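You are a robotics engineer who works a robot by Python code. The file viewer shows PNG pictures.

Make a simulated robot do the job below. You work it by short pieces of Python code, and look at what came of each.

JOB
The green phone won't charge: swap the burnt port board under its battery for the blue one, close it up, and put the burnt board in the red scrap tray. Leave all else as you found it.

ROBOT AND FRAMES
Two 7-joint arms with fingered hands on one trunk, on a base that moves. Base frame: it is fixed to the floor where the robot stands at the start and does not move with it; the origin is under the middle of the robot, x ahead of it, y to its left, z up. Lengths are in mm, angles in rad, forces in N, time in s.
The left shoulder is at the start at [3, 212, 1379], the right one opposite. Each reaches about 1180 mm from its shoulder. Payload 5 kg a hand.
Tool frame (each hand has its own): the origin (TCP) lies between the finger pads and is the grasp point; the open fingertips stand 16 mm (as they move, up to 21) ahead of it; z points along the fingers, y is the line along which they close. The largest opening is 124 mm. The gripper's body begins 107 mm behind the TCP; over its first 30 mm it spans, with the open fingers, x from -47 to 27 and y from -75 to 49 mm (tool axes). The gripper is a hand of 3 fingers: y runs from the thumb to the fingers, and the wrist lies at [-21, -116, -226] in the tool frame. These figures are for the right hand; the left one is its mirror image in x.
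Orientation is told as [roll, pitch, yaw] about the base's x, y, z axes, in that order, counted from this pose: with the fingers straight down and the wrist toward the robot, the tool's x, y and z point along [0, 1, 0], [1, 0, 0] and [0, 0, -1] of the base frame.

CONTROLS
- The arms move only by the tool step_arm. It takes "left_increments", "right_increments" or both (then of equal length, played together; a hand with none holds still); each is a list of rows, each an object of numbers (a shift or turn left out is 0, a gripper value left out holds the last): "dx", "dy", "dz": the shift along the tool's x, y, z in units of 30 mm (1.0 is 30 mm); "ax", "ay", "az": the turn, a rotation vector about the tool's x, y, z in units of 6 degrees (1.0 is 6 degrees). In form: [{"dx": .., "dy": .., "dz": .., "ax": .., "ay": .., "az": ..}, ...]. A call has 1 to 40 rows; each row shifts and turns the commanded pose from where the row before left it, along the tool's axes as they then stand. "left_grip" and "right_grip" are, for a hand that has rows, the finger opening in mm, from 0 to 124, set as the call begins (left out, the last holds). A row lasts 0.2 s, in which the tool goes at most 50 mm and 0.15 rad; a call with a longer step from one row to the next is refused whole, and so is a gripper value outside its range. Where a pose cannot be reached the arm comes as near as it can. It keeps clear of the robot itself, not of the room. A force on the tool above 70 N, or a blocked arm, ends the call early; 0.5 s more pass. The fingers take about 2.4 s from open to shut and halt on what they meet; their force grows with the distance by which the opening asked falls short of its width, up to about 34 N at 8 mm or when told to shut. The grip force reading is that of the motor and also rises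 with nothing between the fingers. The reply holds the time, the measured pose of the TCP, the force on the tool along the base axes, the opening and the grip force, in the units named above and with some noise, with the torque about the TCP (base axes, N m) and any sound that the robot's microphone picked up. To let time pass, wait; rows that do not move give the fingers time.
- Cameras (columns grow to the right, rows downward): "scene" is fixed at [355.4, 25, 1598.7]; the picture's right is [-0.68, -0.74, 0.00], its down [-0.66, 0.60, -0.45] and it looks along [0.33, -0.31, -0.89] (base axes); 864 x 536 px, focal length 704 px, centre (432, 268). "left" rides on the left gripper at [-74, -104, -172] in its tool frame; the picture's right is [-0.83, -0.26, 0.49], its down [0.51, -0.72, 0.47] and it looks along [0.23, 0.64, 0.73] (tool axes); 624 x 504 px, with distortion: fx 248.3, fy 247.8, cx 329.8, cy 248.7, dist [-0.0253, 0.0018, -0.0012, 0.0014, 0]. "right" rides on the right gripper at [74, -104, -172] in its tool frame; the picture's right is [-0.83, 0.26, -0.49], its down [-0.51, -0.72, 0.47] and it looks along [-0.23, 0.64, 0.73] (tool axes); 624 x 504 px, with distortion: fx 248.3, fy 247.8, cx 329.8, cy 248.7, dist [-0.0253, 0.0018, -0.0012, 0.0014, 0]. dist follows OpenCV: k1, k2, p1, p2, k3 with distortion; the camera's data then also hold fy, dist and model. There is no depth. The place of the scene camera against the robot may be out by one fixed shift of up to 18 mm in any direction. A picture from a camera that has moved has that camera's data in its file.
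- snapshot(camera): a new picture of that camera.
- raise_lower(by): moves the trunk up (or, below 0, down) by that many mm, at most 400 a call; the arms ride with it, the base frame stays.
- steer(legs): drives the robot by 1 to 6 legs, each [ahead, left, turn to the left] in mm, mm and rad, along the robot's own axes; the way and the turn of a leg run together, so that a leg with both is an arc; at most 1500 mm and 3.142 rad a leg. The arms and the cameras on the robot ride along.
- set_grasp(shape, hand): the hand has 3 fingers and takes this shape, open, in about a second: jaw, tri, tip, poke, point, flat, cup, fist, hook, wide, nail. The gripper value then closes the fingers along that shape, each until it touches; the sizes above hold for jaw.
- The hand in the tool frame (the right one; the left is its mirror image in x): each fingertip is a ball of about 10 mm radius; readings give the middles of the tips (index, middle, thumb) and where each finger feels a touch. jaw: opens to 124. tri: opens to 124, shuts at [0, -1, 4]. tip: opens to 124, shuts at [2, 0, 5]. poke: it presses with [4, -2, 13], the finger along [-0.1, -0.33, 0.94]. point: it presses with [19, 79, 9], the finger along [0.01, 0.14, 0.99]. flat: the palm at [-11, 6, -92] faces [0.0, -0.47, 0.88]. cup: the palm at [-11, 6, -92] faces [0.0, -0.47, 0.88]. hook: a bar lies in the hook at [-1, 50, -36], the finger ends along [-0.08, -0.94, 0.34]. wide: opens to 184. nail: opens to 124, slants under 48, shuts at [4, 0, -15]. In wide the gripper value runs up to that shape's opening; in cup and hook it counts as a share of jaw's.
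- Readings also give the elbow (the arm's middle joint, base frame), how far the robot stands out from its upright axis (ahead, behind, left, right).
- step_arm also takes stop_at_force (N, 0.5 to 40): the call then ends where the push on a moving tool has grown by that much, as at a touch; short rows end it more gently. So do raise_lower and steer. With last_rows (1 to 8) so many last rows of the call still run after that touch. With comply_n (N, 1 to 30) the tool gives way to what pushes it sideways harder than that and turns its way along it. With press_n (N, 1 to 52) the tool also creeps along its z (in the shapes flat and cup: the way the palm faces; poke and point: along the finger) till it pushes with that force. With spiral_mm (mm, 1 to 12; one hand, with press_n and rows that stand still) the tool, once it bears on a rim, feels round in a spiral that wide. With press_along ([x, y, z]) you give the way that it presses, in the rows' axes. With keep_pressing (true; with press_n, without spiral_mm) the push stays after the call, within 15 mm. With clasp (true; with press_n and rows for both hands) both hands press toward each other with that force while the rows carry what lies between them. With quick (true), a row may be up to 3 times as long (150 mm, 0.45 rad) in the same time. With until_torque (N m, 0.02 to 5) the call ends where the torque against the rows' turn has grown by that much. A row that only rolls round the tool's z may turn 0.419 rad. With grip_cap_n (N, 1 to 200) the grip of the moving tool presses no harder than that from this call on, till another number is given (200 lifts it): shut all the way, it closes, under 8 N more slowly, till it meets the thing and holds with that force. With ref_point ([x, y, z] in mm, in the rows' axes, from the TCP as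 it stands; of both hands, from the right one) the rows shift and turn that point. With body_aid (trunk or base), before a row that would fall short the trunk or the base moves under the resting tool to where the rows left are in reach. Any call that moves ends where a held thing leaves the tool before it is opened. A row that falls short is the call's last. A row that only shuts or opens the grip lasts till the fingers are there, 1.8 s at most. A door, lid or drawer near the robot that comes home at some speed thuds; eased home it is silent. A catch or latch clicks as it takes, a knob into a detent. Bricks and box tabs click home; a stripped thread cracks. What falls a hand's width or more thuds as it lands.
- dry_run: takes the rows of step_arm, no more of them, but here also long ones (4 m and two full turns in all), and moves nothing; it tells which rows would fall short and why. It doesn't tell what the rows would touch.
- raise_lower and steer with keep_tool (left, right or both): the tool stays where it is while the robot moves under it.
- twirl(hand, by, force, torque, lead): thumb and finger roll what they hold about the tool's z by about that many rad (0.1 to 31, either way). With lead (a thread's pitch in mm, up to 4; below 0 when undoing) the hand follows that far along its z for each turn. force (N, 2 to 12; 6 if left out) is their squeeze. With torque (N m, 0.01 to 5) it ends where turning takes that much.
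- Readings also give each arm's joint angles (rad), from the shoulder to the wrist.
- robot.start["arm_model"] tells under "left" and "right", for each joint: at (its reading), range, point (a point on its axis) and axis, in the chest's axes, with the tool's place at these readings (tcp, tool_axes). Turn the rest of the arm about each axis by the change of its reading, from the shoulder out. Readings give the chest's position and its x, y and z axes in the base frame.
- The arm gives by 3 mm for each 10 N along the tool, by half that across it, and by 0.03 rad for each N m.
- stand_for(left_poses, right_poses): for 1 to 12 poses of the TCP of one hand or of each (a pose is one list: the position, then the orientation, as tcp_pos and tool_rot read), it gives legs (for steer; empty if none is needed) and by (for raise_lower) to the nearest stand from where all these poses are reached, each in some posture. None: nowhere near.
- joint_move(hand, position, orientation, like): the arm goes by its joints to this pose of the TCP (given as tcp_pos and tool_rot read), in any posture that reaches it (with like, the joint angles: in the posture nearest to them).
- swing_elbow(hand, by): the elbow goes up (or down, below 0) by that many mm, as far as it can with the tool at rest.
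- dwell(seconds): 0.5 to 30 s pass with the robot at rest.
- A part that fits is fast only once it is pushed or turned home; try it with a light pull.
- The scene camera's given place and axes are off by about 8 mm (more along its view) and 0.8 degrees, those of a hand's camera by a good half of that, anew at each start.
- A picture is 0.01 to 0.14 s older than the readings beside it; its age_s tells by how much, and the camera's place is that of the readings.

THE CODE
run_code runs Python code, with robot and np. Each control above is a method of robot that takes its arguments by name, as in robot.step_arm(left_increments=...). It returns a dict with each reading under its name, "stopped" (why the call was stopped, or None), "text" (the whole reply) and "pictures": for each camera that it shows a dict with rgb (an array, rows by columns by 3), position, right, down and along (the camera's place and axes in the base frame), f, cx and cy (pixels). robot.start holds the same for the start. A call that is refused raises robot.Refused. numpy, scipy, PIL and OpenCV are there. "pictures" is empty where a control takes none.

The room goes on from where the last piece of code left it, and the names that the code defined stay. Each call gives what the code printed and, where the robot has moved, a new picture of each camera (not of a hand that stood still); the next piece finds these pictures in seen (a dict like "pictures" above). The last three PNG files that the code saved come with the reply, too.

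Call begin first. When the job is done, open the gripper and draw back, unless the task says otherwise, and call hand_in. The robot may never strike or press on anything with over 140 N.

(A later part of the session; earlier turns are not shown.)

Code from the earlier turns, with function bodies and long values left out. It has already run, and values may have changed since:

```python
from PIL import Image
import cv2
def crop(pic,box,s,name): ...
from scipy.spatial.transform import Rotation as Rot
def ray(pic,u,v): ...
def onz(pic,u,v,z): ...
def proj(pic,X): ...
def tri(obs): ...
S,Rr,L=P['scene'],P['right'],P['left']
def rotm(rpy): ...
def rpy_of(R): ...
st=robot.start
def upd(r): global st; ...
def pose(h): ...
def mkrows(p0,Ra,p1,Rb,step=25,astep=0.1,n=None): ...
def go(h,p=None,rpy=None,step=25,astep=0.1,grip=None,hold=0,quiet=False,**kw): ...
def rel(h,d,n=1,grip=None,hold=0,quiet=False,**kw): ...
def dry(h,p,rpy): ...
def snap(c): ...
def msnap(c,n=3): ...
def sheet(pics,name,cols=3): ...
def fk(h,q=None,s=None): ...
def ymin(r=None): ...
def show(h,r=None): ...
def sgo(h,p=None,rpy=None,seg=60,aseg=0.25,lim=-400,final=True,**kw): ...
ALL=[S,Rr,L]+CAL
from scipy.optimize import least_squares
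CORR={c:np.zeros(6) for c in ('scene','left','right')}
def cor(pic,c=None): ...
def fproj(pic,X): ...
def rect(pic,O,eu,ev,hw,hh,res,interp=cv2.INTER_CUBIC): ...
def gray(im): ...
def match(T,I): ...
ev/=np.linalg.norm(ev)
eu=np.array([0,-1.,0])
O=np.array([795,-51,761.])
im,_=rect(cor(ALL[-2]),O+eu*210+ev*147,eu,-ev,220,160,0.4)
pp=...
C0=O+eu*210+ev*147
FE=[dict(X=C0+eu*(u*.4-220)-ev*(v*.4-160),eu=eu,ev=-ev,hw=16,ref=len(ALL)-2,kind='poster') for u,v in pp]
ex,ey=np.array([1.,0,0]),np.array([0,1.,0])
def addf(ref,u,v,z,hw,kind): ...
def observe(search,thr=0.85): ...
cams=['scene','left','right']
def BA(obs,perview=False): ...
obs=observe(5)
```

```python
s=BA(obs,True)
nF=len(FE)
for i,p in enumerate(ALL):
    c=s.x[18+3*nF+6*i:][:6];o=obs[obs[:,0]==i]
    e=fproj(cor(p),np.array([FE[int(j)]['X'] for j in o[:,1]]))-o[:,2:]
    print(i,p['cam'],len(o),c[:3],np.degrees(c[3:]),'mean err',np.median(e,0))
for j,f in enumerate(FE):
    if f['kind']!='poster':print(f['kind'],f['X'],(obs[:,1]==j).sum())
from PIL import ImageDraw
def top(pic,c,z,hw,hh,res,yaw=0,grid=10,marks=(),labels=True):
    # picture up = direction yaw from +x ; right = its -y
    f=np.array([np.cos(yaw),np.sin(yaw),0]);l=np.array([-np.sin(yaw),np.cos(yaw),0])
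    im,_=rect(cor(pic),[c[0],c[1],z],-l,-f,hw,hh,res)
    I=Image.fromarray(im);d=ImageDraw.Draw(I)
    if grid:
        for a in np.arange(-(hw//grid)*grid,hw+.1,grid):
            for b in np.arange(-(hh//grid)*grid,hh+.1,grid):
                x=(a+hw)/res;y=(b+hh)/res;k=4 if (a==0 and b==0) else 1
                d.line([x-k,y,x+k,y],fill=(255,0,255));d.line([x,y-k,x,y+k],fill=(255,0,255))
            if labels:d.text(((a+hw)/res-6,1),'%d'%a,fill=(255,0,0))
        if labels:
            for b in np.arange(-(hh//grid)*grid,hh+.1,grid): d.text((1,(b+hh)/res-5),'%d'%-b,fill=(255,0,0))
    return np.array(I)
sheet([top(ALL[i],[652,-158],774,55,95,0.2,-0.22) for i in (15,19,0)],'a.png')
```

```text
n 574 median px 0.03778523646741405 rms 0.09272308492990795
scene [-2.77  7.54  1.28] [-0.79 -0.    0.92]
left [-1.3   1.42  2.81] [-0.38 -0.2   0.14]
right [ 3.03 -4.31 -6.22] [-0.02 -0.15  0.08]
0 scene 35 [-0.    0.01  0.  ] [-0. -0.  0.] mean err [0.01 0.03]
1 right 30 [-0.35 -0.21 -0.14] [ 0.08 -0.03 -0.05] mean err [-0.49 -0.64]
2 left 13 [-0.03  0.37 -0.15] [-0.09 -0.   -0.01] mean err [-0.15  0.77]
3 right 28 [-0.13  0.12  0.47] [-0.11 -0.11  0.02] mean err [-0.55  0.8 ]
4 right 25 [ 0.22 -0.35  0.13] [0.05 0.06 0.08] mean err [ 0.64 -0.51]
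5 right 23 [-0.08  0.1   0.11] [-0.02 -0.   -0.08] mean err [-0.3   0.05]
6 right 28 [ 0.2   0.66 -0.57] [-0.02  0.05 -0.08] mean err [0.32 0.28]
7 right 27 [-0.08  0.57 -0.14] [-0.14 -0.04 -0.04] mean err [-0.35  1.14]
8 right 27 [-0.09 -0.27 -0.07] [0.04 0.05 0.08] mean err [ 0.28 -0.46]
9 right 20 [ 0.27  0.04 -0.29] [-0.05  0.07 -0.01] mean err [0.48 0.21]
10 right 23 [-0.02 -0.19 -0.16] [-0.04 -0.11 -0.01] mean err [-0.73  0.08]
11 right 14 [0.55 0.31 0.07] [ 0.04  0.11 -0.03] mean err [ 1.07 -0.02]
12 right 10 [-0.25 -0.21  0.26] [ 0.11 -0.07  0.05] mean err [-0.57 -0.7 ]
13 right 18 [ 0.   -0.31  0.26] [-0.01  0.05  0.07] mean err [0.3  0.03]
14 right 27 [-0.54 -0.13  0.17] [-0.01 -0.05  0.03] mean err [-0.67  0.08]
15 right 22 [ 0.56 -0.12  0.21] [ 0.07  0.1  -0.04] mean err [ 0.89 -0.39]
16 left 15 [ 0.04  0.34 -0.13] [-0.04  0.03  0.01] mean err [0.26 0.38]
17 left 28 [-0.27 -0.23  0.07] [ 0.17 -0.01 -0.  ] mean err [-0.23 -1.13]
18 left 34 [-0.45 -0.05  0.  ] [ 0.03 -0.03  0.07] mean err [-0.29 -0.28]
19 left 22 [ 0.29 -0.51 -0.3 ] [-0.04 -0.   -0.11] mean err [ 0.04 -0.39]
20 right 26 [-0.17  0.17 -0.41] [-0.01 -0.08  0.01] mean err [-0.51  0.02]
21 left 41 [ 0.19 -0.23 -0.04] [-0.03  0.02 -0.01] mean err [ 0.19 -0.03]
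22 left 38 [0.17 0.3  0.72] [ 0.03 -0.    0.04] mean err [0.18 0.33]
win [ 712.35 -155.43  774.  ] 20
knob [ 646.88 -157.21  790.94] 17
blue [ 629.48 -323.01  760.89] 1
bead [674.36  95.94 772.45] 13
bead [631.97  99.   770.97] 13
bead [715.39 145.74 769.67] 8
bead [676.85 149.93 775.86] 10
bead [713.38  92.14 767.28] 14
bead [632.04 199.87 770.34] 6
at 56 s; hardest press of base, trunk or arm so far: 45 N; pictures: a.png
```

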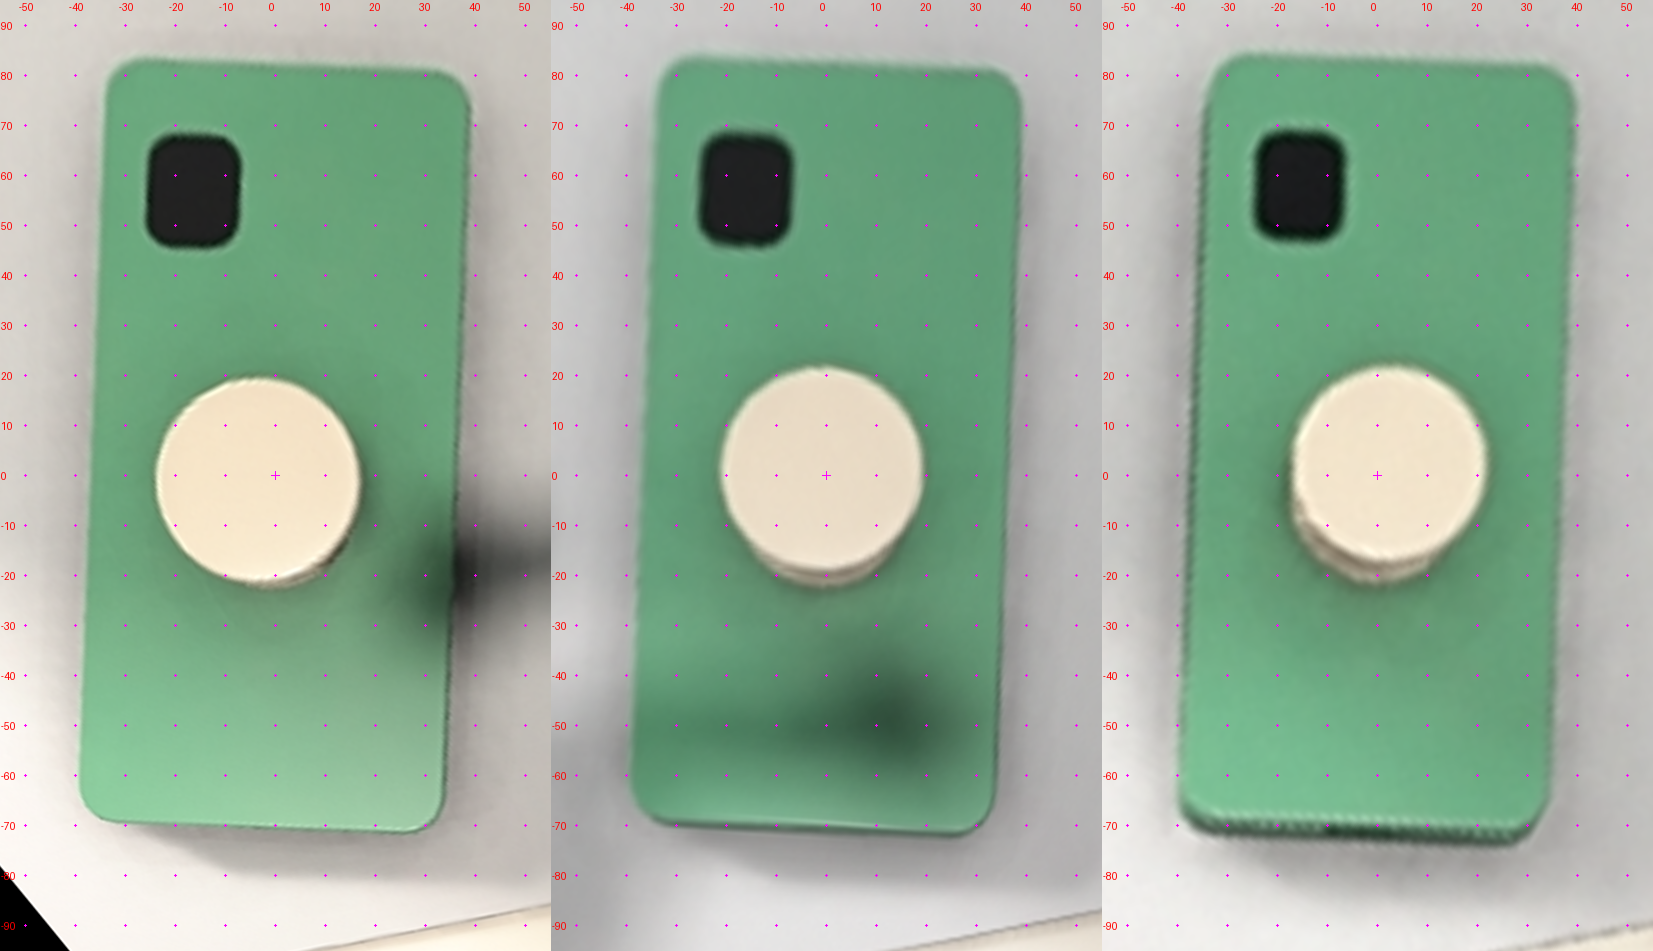

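```python
for i,p in enumerate(ALL): p['pv']=s.x[18+3*nF+6*i:][:6].copy()
def cor(pic,c=None):
    c=CORR[pic['cam']]+pic.get('pv',0) if c is None else c
    M=np.stack([pic['right'],pic['down'],pic['along']],1).astype(float)
    U,_,Vt=np.linalg.svd(M);M=U@Vt
    q=dict(pic);q['position']=np.array(pic['position'])+M@c[:3]
    M2=M@Rot.from_rotvec(c[3:6]).as_matrix()
    q['right'],q['down'],q['along']=M2.T
    return q
POST=[f for f in FE if f['kind']=='poster']
for f in POST:
    T,ok=rect(cor(ALL[f['ref']]),f['X'],f['eu'],f['ev'],f['hw'],f['hw'],.5);f['T']=gray(T) if ok.all() else None
def loc(pic,verbose=True):
    pic['pv']=np.zeros(6);q=cor(pic);Xs=[];uv=[]
    H,W=pic['rgb'].shape[:2]
    for f in POST:
        if f['T'] is None: continue
        I,ok=rect(q,f['X'],f['eu'],f['ev'],f['hw']+5,f['hw']+5,.5)
        if ok.mean()<.9: continue
        m=match(f['T'],gray(I))
        if m is None or m[2]<.9: continue
        Xs.append(f['X']);uv.append(fproj(q,(f['X']+f['eu']*m[0]*.5+f['ev']*m[1]*.5)[None])[0])
    if len(Xs)<3:
        if verbose:print('loc: only',len(Xs))
        return pic
    Xs=np.array(Xs);uv=np.array(uv);c0=CORR[pic['cam']]
    fn=lambda x:np.concatenate([(fproj(cor(pic,c0+x),Xs)-uv).ravel()/.1,x/np.array([.4,.4,.4,.0015,.0015,.0015])])
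    r=least_squares(fn,np.zeros(6),loss='soft_l1',f_scale=2,x_scale=[1,1,1,.003,.003,.003]);pic['pv']=r.x
    if verbose:print('loc n',len(Xs),'med px %.2f'%(np.median(np.abs(r.fun[:-6]))*.1),r.x[:3],np.degrees(r.x[3:]))
    return pic
def look(c,n=4):
    return loc(msnap(c,n))
crop(ALL[21],(405,210,600,380),7,'a.png')
crop(ALL[1],(140,125,270,215),9,'b.png')
```

```text
at 56 s; hardest press of base, trunk or arm so far: 45 N; pictures: a.png, b.png
```

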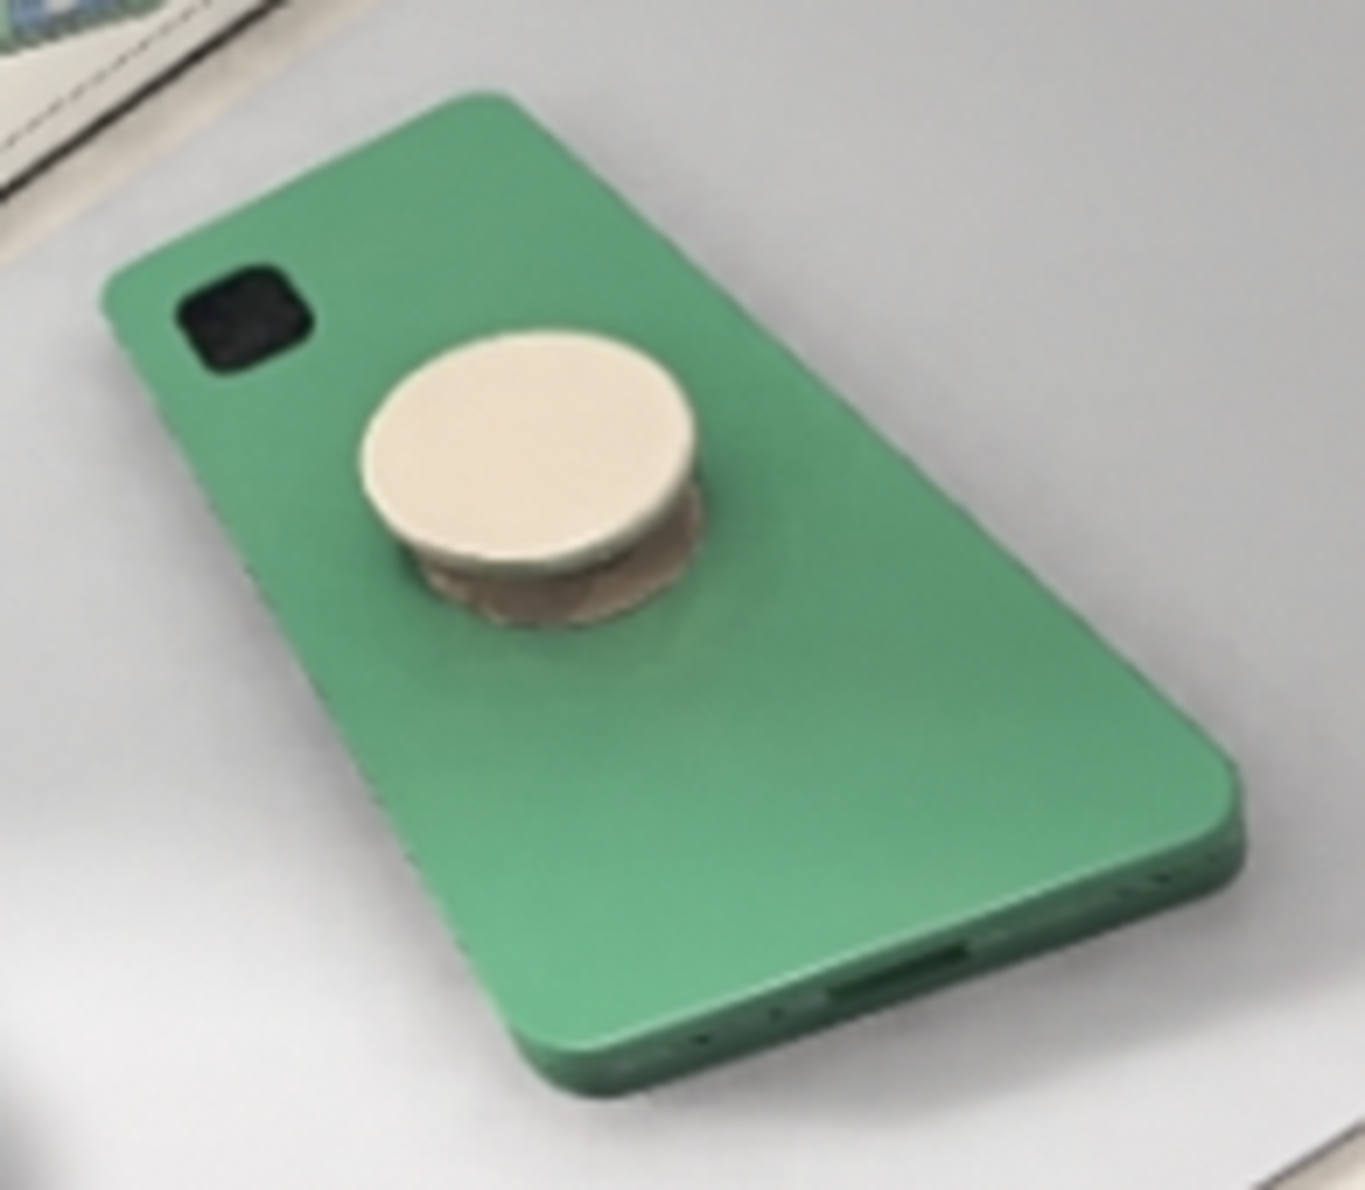

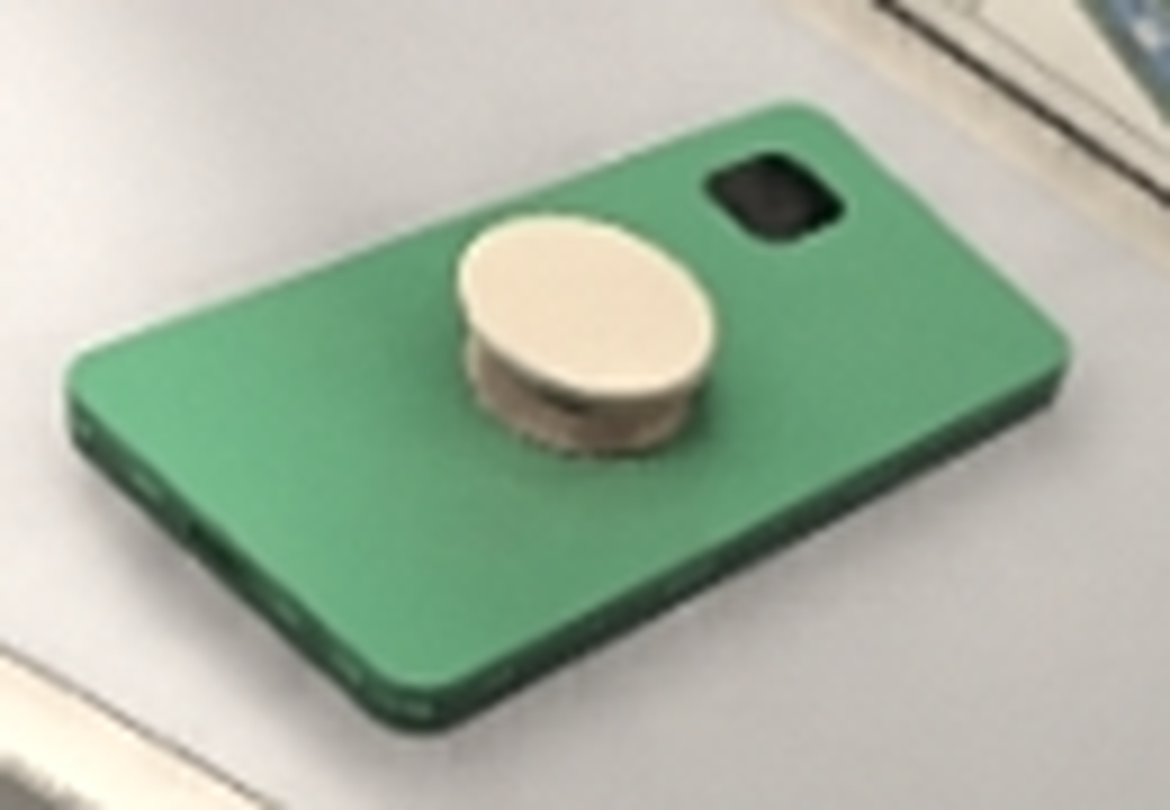

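```python
YAW=-0.256
sgo('right',[690,-270,830],[0,0,YAW])
r=upd(robot.set_grasp(shape='nail',hand='right'));print(r['right_fingertips'])
def grip(h,g,n=1,**kw):
    r=upd(robot.step_arm(**{h+'_increments':[{}]*n,h+'_grip':g},**kw));return r
NT={}
for g in (80,64,56,48,40,32,24,16,8,0,24):
    r=grip('right',g,3);NT[g]=r['right_fingertips'];print(g,r['right_finger_gap'],r['right_fingertips'],r['right_grasp_force'])
a=look('left');b=look('right')
crop(a,(420,0,624,220),5,'a.png');crop(b,(220,200,460,420),5,'b.png')
```

```text
right t 58.3 pos [690.3, -267.5, 828.9] rot [-0.001, -0.002, -0.254] F [0.2, 0.1, 0.1] T [0.03, -0.04, -0.02] gap 123.7 gf 0.1 ymin -330 stop None
[[0.9, 70.9, 3.0], [-14.1, -2.5, -50.3], [-0.2, -71.8, 2.1]]
80 77.1 [[1.4, 48.7, 4.6], [-13.0, -3.6, -56.1], [0.7, -51.5, 2.4]] 0.0
64 63.2 [[1.3, 41.0, -1.2], [-13.4, -3.5, -57.4], [0.2, -42.4, -3.7]] 0.1
56 54.9 [[2.4, 36.8, -8.0], [-13.4, -3.5, -57.4], [3.0, -38.6, -9.4]] 0.1
48 48.2 [[2.8, 34.1, -14.7], [-13.5, -4.5, -56.1], [3.3, -35.0, -17.3]] 0.1
40 39.6 [[3.9, 29.7, -15.7], [-12.4, -3.4, -56.7], [2.6, -30.3, -16.1]] 0.1
32 31.3 [[3.4, 25.8, -14.0], [-12.4, -3.4, -56.7], [2.4, -27.6, -16.1]] 0.1
24 23.0 [[3.4, 21.7, -14.1], [-12.4, -3.4, -56.7], [2.8, -22.1, -16.7]] 0.0
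16 14.5 [[5.4, 18.1, -14.0], [-12.4, -3.4, -56.7], [2.2, -19.5, -15.4]] 0.1
8 7.6 [[4.8, 13.9, -13.5], [-12.4, -3.4, -56.7], [2.5, -14.2, -17.0]] 0.0
0 0.3 [[7.1, 5.8, -15.2], [-13.3, -5.3, -62.8], [3.1, -8.1, -17.2]] 34.0
24 23.3 [[5.2, 22.3, -13.8], [-13.0, -5.3, -57.2], [3.2, -22.6, -15.6]] 0.1
loc n 26 med px 0.03 [ 0.37  0.73 -0.56] [-0.08  0.04  0.07]
loc n 19 med px 0.05 [-0.62  0.13 -1.04] [0.02 0.1  0.  ]
at 75 s; hardest press of base, trunk or arm so far: 45 N; pictures: scene, right, a.png, b.png
```

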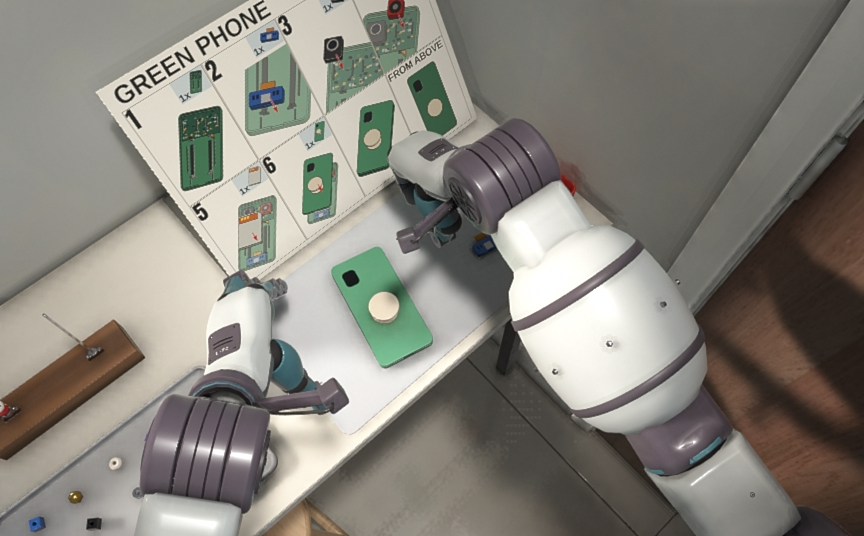

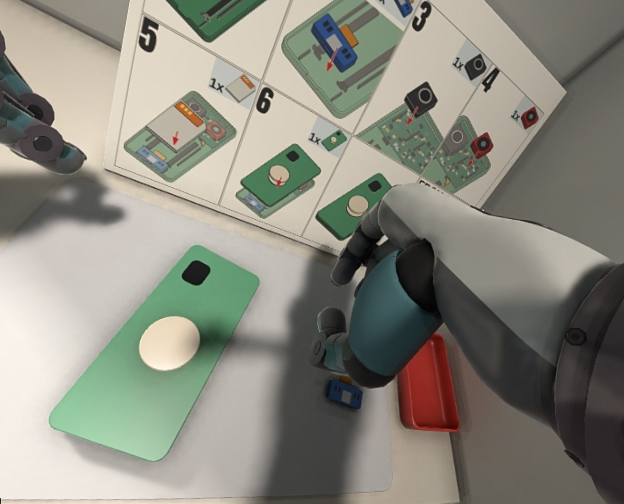

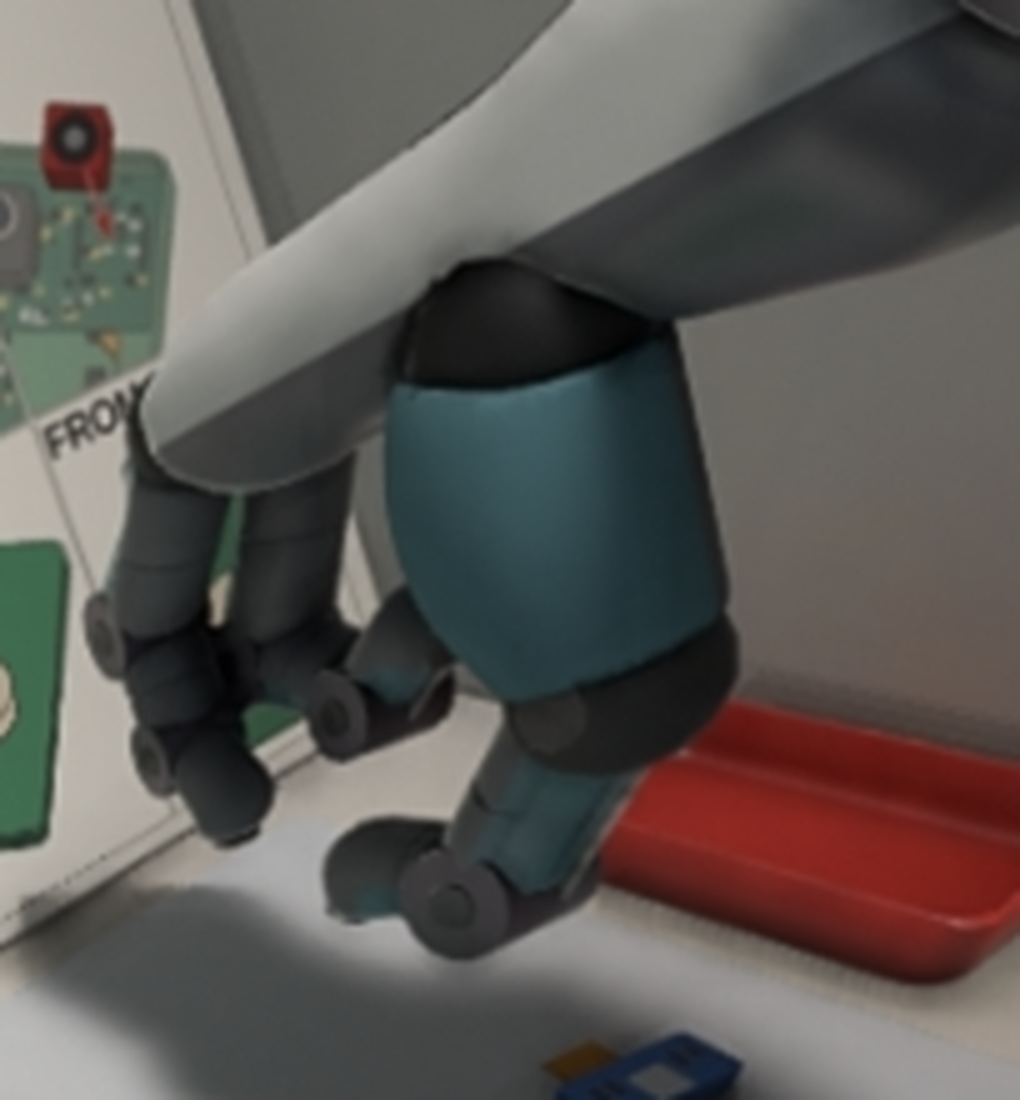

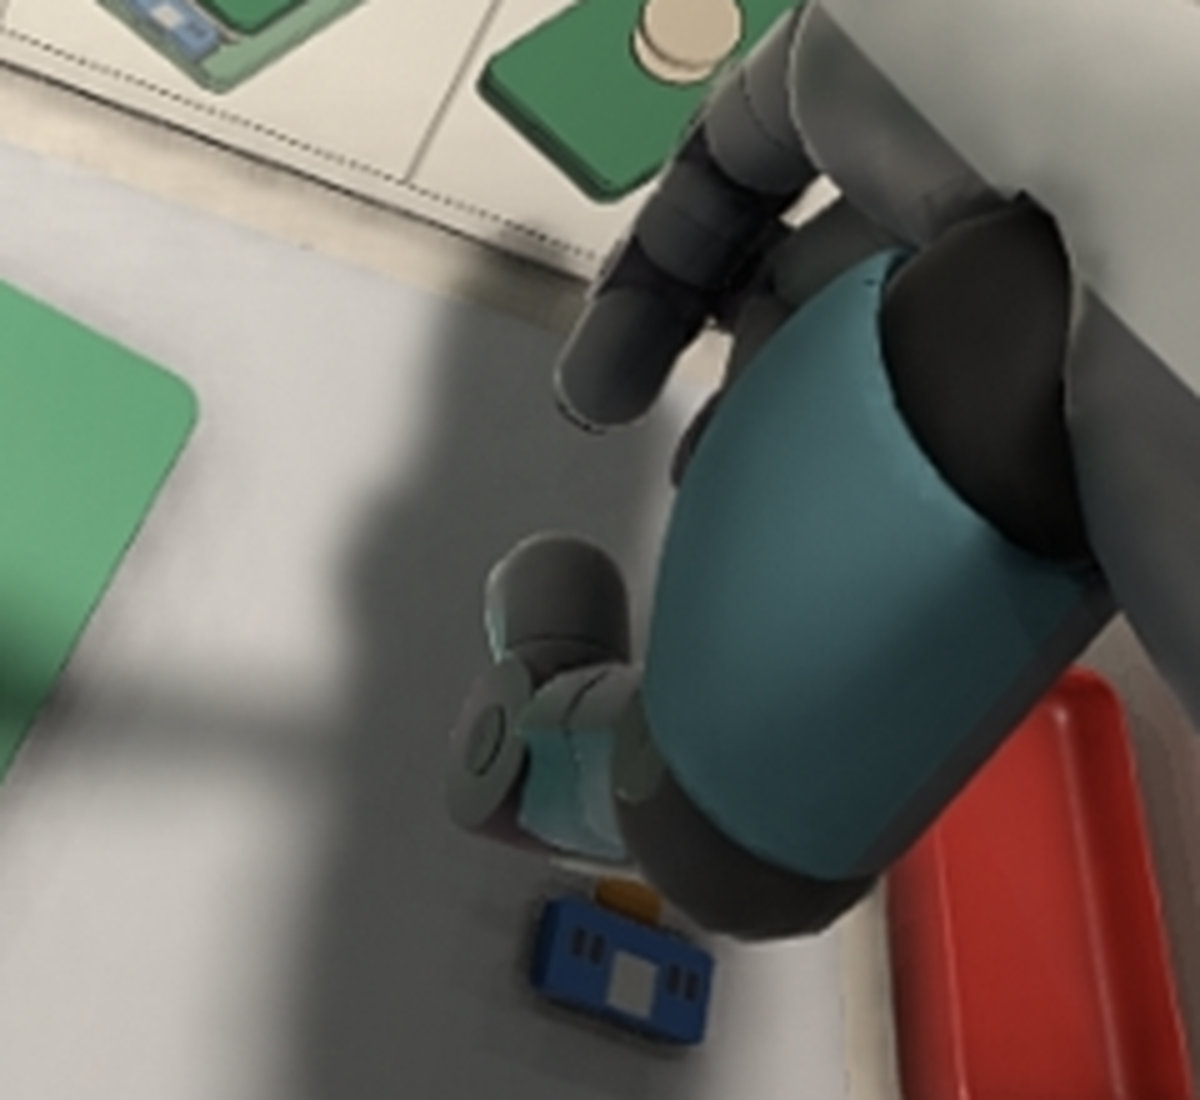

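```python
go('right',[690,-262,775],[0,0,YAW],step=12,stop_at_force=4)
r=rel('right',[0,0,-24],n=24,stop_at_force=2.5)
r=upd(robot.dwell(seconds=1));show('right');print(st['right_fingertips'])
a=look('left');b=look('right')
crop(a,(420,60,624,280),5,'a.png')
rel('right',[0,0,30],n=3)
```

```text
right t 77.5 pos [690.0, -264.0, 774.9] rot [-0.001, 0.0, -0.254] F [0.1, 0.0, 0.4] T [0.02, 0.0, -0.01] gap 23.3 gf 0.1 ymin -323 stop None
right t 82.2 pos [691.5, -263.2, 759.4] rot [0.001, -0.002, -0.254] F [-1.1, -0.7, -0.1] T [-0.01, 0.02, 0.0] gap 23.5 gf 0.0 ymin -326 stop stopped in row 21 (right hand): the force on the tool changed by as much as was asked; the commanded pose now lies on the row's line, as far along as the tool got
right t 83.2 pos [691.2, -262.5, 760.5] rot [-0.001, -0.002, -0.254] F [0.1, 0.0, 0.6] T [-0.02, 0.02, -0.03] gap 23.5 gf 0.1 ymin -325 stop None
[[5.2, 22.3, -13.8], [-13.0, -5.3, -57.2], [3.2, -22.6, -15.6]]
loc n 29 med px 0.02 [ 0.36  0.7  -0.63] [-0.08  0.05  0.06]
loc n 16 med px 0.05 [-0.95  0.1   0.26] [-0.03  0.08  0.07]
right t 84.3 pos [689.5, -262.8, 791.4] rot [0.001, -0.002, -0.254] F [0.2, 0.3, -0.1] T [-0.04, -0.01, 0.01] gap 23.5 gf 0.1 ymin -326 stop None
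at 84 s; hardest press of base, trunk or arm so far: 45 N; pictures: scene, right, a.png
```

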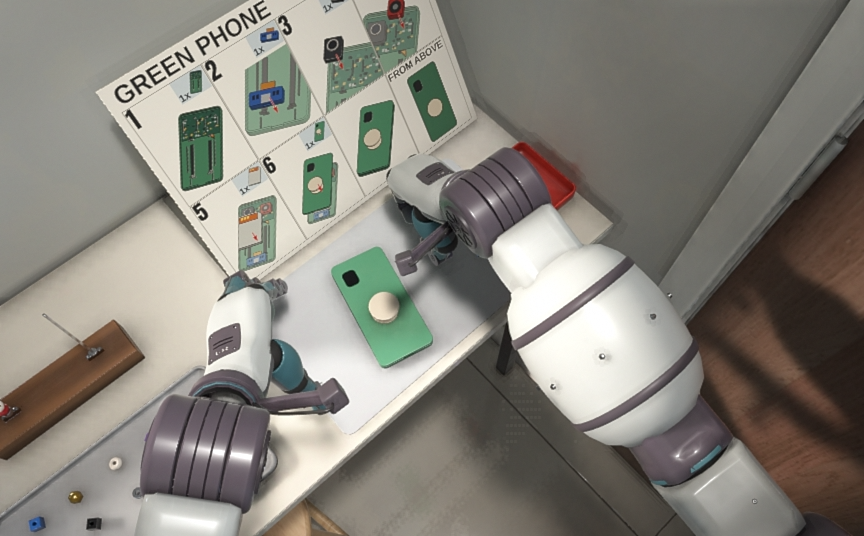

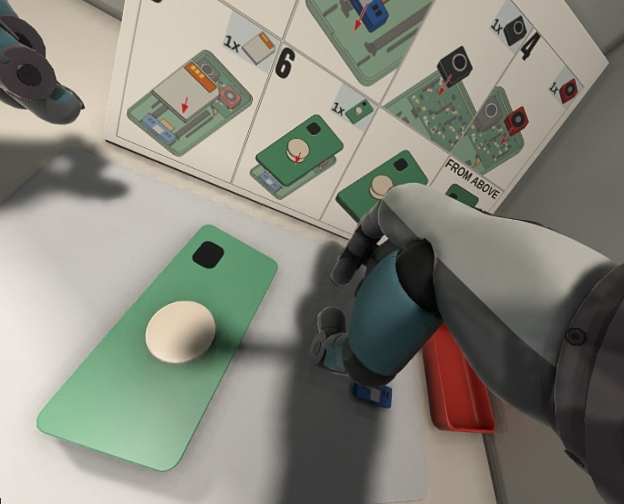

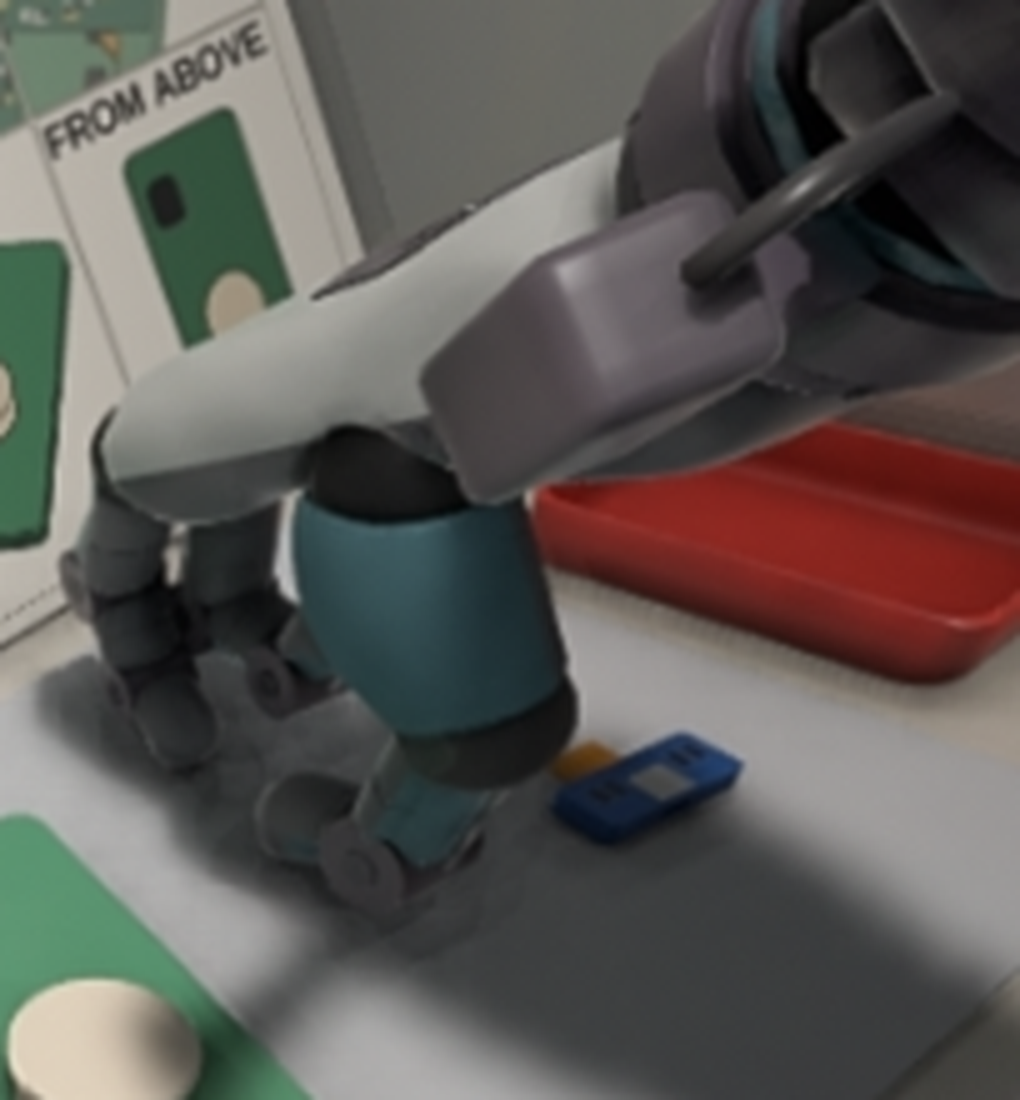

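```python
sgo('right',[660,-250,835],[0,0,YAW])
r=upd(robot.set_grasp(shape='tri',hand='right'));print(r['right_fingertips'])
for g in (60,50,40,34,28,60):
    r=grip('right',g,3);print(g,r['right_finger_gap'],r['right_fingertips'],r['right_grasp_force'])
sheet([top(ALL[i],[630,-320],768,30,25,0.1,-0.25,grid=5) for i in (4,20,0,8,22,17)],'a.png')
```

```text
right t 85.6 pos [660.8, -249.8, 834.4] rot [-0.004, 0.005, -0.265] F [-0.4, 0.0, 0.0] T [-0.02, 0.02, -0.02] gap 23.5 gf 0.0 ymin -315 stop None
[[11.4, 70.0, 4.0], [-12.4, 62.6, 5.5], [1.2, -71.1, 2.8]]
60 59.2 [[11.9, 39.8, 4.3], [-11.5, 38.7, 5.4], [0.8, -40.8, 4.6]] 0.0
50 51.0 [[12.1, 34.9, 4.7], [-11.5, 33.8, 3.5], [0.5, -36.0, 3.1]] 0.0
40 39.0 [[11.9, 30.6, 5.3], [-11.8, 30.2, 4.1], [-0.5, -30.1, 2.9]] 0.1
34 33.7 [[11.8, 26.0, 4.8], [-11.8, 27.2, 6.0], [0.6, -28.5, 3.3]] 0.0
28 26.3 [[12.3, 23.4, 5.1], [-12.0, 23.7, 4.0], [-0.1, -24.3, 4.1]] 0.2
60 56.8 [[12.4, 38.8, 4.7], [-12.0, 39.6, 5.2], [-0.5, -40.7, 4.8]] 0.0
at 95 s; hardest press of base, trunk or arm so far: 45 N; pictures: scene, right, a.png
```

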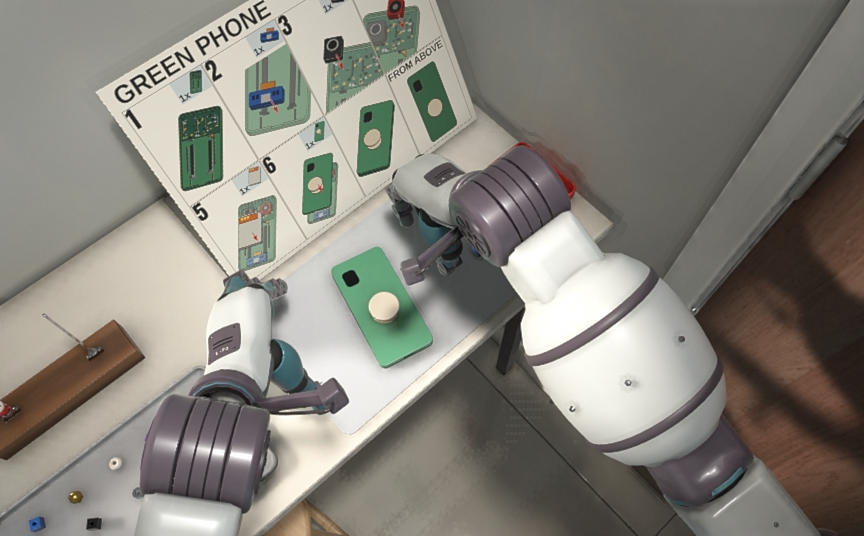

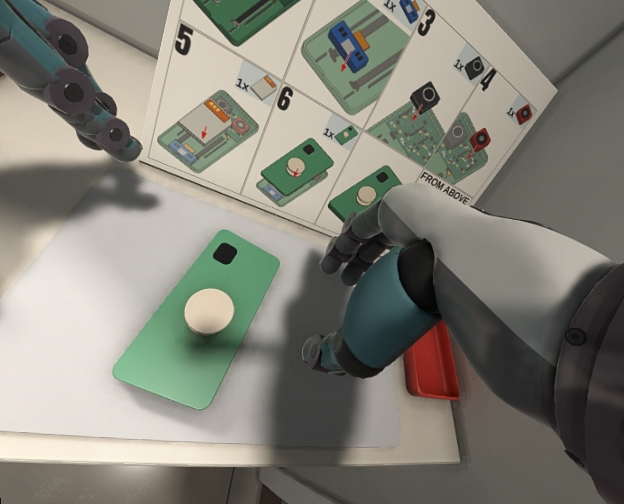

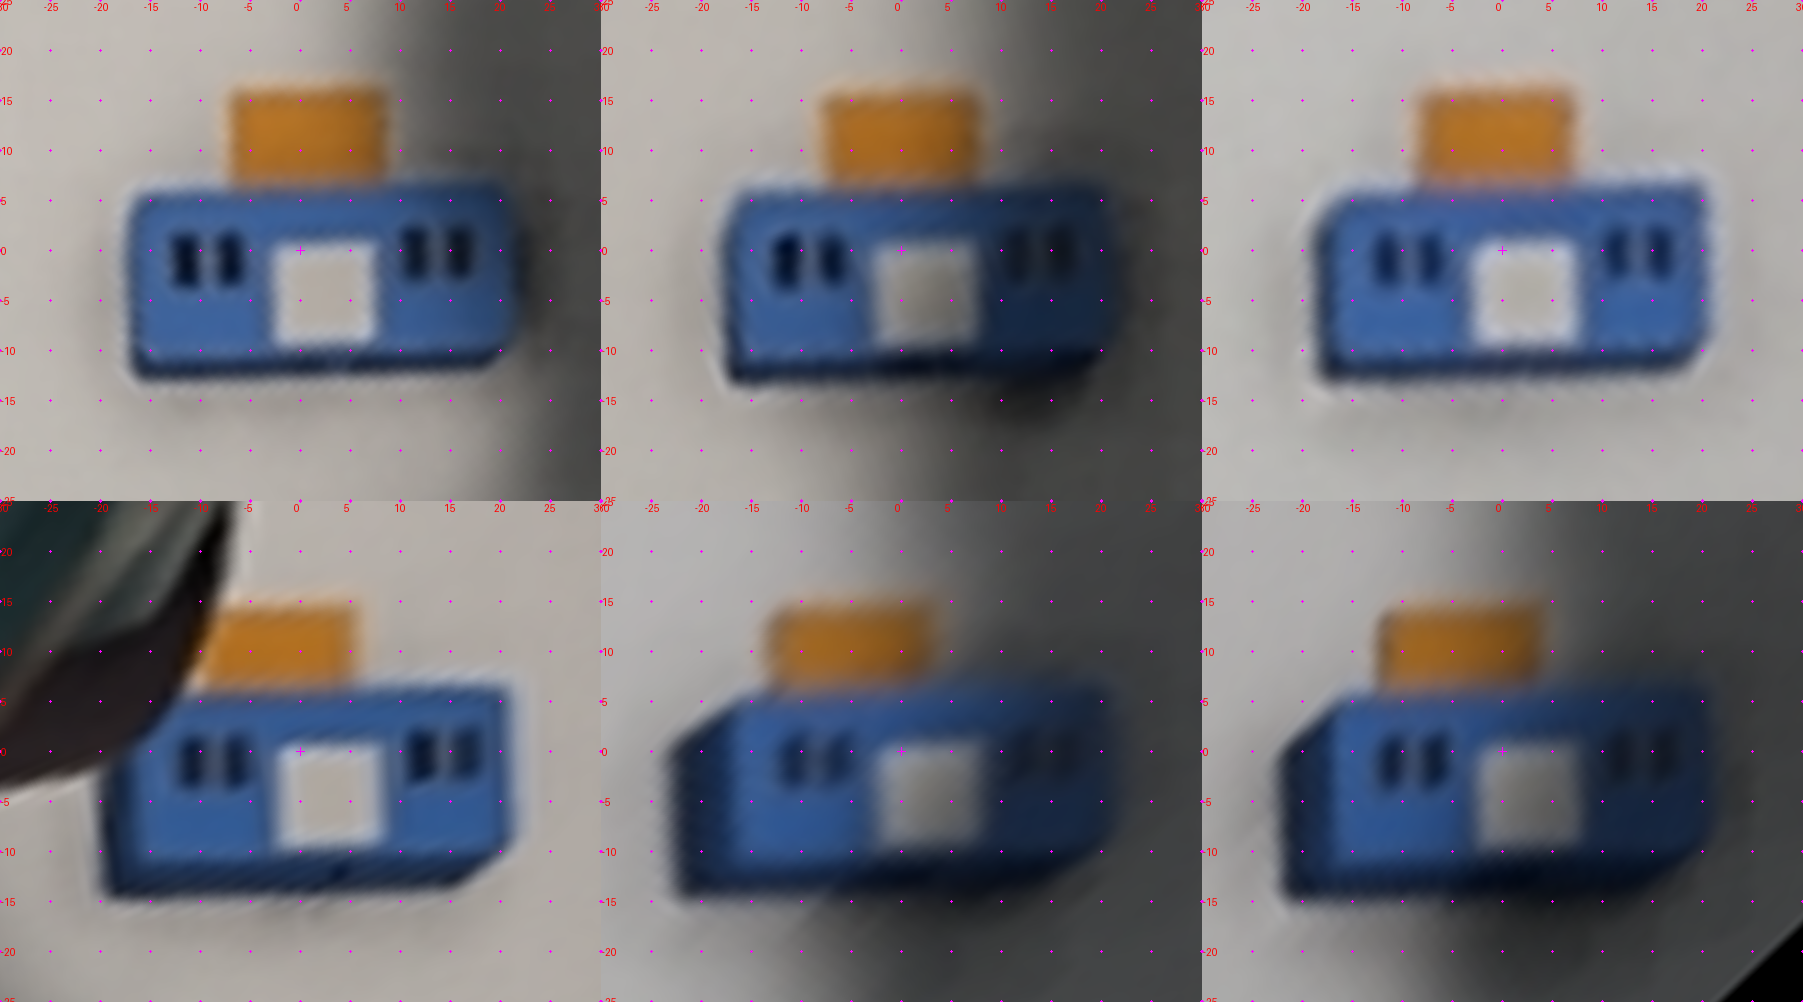

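```python
from scipy.ndimage import map_coordinates
def sample(pic,X,ch):
    q=cor(pic);uv=fproj(q,X);im=pic['rgb'].astype(float)@np.array(ch,float)
    return map_coordinates(im,[uv[...,1],uv[...,0]],order=3,mode='nearest',prefilter=True)
def edges(pic,pts,nrm,ch,rng=3,sign=0):
    t=np.arange(-rng,rng+1e-6,.05)
    v=sample(pic,pts[:,None,:]+t[None,:,None]*nrm[:,None,:],ch)
    g=np.gradient(cv2.GaussianBlur(v,(0,1),6),axis=1)
    g=np.abs(g) if sign==0 else g*sign
    k=g.argmax(1);return t[k],g.max(1)
def fitcircle(pic,c,z,R,ch=(1,0,0)):
    c=np.array(c,float)
    for it in range(2):
        a=np.linspace(0,2*np.pi,72,endpoint=False);n=np.stack([np.cos(a),np.sin(a),0*a],1)
        d,w=edges(pic,np.array([c[0],c[1],z])+R*n,n,ch,3,-1)
        r=least_squares(lambda x:n[:,0]*x[0]+n[:,1]*x[1]+x[2]-d,[0,0,0],loss='cauchy',f_scale=.2)
        c=c+r.x[:2];R+=r.x[2]
    return c,R
for i in (0,4,14,15,19,20,21,22): print(i,fitcircle(ALL[i],[647,-157],791,19))
def frame(yaw): return np.array([np.cos(yaw),np.sin(yaw),0]),np.array([-np.sin(yaw),np.cos(yaw),0])
def fitrect(pic,c,yaw,z,hl,hw,ch,sides='FBLR',rng=3,sign=0,margin=10,size=True,mask=None):
    # hl half length along yaw, hw half width
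    c=np.array(c[:2],float)
    for it in range(2):
        f,l=frame(yaw);C=np.array([c[0],c[1],z]);rows=[];ds=[]
        for s in sides:
            n,t,h,e={'F':(f,l,hl,hw),'B':(-f,l,hl,hw),'L':(l,f,hw,hl),'R':(-l,f,hw,hl)}[s]
            u=np.linspace(-e+margin,e-margin,25);pts=C+n*h+u[:,None]*t
            if mask is not None:
                k=np.array([mask(s,x) for x in u]);pts=pts[k];u=u[k]
            d,w=edges(pic,pts,np.tile(n,(len(u),1)),ch,rng,sign)
            for p,dd in zip(pts,d):
                r=p-C;rows.append([n[0],n[1],r[0]*n[1]-r[1]*n[0],float(s in 'FB'),float(s in 'LR')]);ds.append(dd)
        A=np.array(rows);ds=np.array(ds)
        if not size:A[:,3:]=0
        r=least_squares(lambda x:np.concatenate([A@x-ds,1e-3*x]),np.zeros(5),loss='cauchy',f_scale=.2)
        c=c+r.x[:2];yaw+=r.x[2];hl+=r.x[3];hw+=r.x[4]
    return c,round(yaw,4),round(hl,2),round(hw,2),'mad %.2f'%np.median(np.abs(r.fun))
for i in (0,4,14,15,19,20,21,22): print(i,fitrect(ALL[i],[657.8,-159.5],-0.256,774,76,36.5,(1,0,0)))
sgo('left',[670,50,860],[-0.1,-0.3,-0.55])
sgo('right',[646.5,-157,830],[0,0,YAW])
```

```text
0 (array([ 647.44, -156.81]), np.float64(18.88776810736764))
4 (array([ 647.11, -157.02]), np.float64(18.87549251741173))
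14 (array([ 647.11, -157.05]), np.float64(18.85677698187064))
15 (array([ 647.17, -156.77]), np.float64(18.8042778755033))
19 (array([ 647.16, -156.8 ]), np.float64(18.80506179564903))
20 (array([ 647.07, -156.97]), np.float64(18.886822866673487))
21 (array([ 647.05, -156.69]), np.float64(18.90845848607189))
22 (array([ 647.27, -156.83]), np.float64(18.933647161499675))
0 (array([ 658.61, -159.33]), np.float64(-0.258), np.float64(76.59), np.float64(37.43), 'mad 0.08')
4 (array([ 657.9 , -160.18]), np.float64(-0.2557), np.float64(76.97), np.float64(36.44), 'mad 0.05')
14 (array([ 658.23, -160.37]), np.float64(-0.2561), np.float64(76.48), np.float64(36.81), 'mad 0.06')
15 (array([ 658.59, -160.29]), np.float64(-0.2575), np.float64(76.32), np.float64(36.79), 'mad 0.05')
19 (array([ 658.38, -160.08]), np.float64(-0.2573), np.float64(76.45), np.float64(36.75), 'mad 0.10')
20 (array([ 657.12, -161.12]), np.float64(-0.256), np.float64(77.45), np.float64(37.68), 'mad 0.05')
21 (array([ 658.14, -159.51]), np.float64(-0.2578), np.float64(76.6), np.float64(36.77), 'mad 0.06')
22 (array([ 658.83, -158.2 ]), np.float64(-0.2584), np.float64(76.59), np.float64(38.13), 'mad 0.07')
left t 97.2 pos [671.2, 49.8, 860.3] rot [-0.101, -0.302, -0.555] F [-0.2, -0.2, -0.8] T [0.0, 0.01, -0.01] gap 123.7 gf 0.1 ymin -315 stop None
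right t 99.5 pos [646.6, -157.9, 830.0] rot [-0.002, 0.007, -0.259] F [0.4, -1.4, 0.7] T [0.01, 0.0, 0.01] gap 56.4 gf 0.1 ymin -271 stop None
at 99 s; hardest press of base, trunk or arm so far: 45 N; pictures: scene, right, left
```

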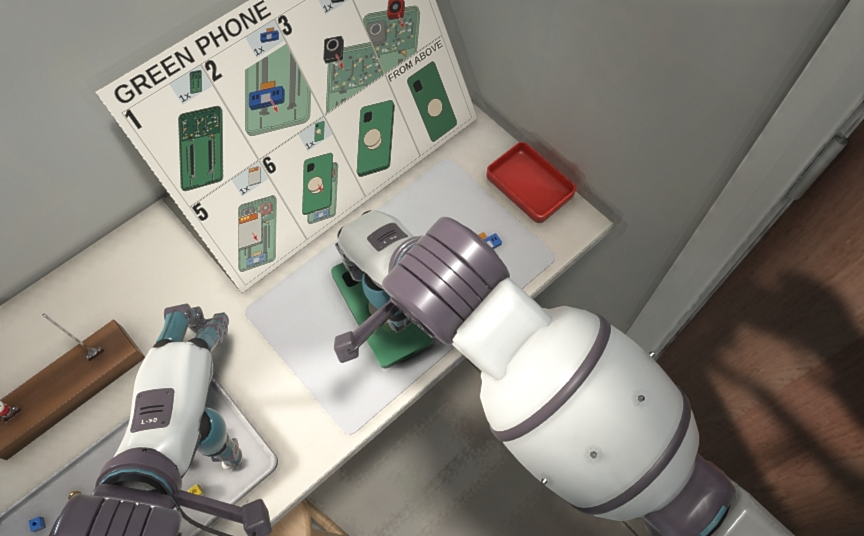

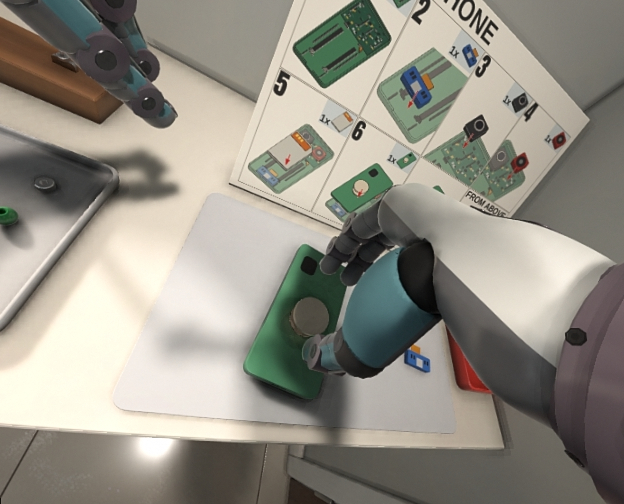

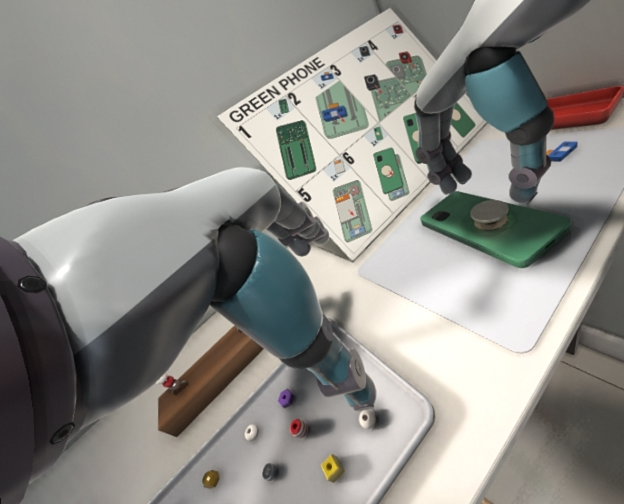

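```python
def mp(h,n=4):
    ps=[];rs=[];fs=[]
    for i in range(n):
        r=upd(robot.dwell(seconds=0.5));ps.append(r[h+'_tcp_pos']);rs.append(r[h+'_tool_rot']);fs.append(r[h+'_ft_force'])
    st[h+'_tcp_pos']=[round(float(x),2) for x in np.mean(ps,0)];st[h+'_tool_rot']=[round(float(x),4) for x in np.mean(rs,0)];st[h+'_ft_force']=[round(float(x),2) for x in np.mean(fs,0)]
    return np.array(ps),np.array(rs)
print(mp('right',6))
f,l=frame(YAW)
KN=np.array([647.15,-156.9,791]);g=KN-0.8*f
go('right',[g[0],g[1],805],[0,0,YAW],step=8);mp('right');show('right')
go('right',[g[0],g[1],792.3],[0,0,YAW],step=3,stop_at_force=3);mp('right');show('right')
b=look('right');a=look('left')
crop(a,(400,100,624,300),5,'a.png');crop(b,(220,220,440,440),5,'b.png')
```

```text
(array([[ 646.4, -158.1,  829.8],
       [ 646.4, -158.1,  829.8],
       [ 646.4, -158.1,  829.8],
       [ 646.4, -158.1,  829.8],
       [ 646.4, -158.1,  829.8],
       [ 646.4, -158.1,  829.8]]), array([[-0.  ,  0.01, -0.26],
       [-0.  ,  0.01, -0.26],
       [-0.  ,  0.01, -0.26],
       [-0.  ,  0.01, -0.26],
       [-0.  ,  0.01, -0.26],
       [-0.  ,  0.01, -0.26]]))
right t 103.9 pos [646.2, -156.7, 804.7] rot [0.004, -0.003, -0.246] F [0.6, 0.4, 0.1] T [0.03, -0.01, 0.01] gap 56.4 gf 0.0 ymin -269 stop None
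right t 105.9 pos [646.3, -156.7, 804.78] rot [0.004, -0.003, -0.246] F [-0.15, -0.23, 0.43] T [0.02, -0.01, -0.02] gap 56.4 gf 0.1 ymin -269 stop None
right t 107.3 pos [645.1, -155.4, 793.0] rot [-0.005, -0.001, -0.259] F [-0.5, -0.1, -0.7] T [-0.03, -0.03, -0.02] gap 56.4 gf 0.0 ymin -265 stop None
right t 109.4 pos [645.1, -155.4, 793.02] rot [-0.0053, -0.0008, -0.2572] F [0.02, 0.35, 0.45] T [0.03, -0.01, 0.03] gap 56.4 gf 0.0 ymin -265 stop None
loc n 21 med px 0.05 [-0.71 -0.95  0.23] [-0.05 -0.01 -0.01]
loc n 32 med px 0.03 [ 0.12 -0.21  1.04] [-0.06  0.09  0.05]
at 109 s; hardest press of base, trunk or arm so far: 45 N; pictures: scene, right, a.png, b.png
```

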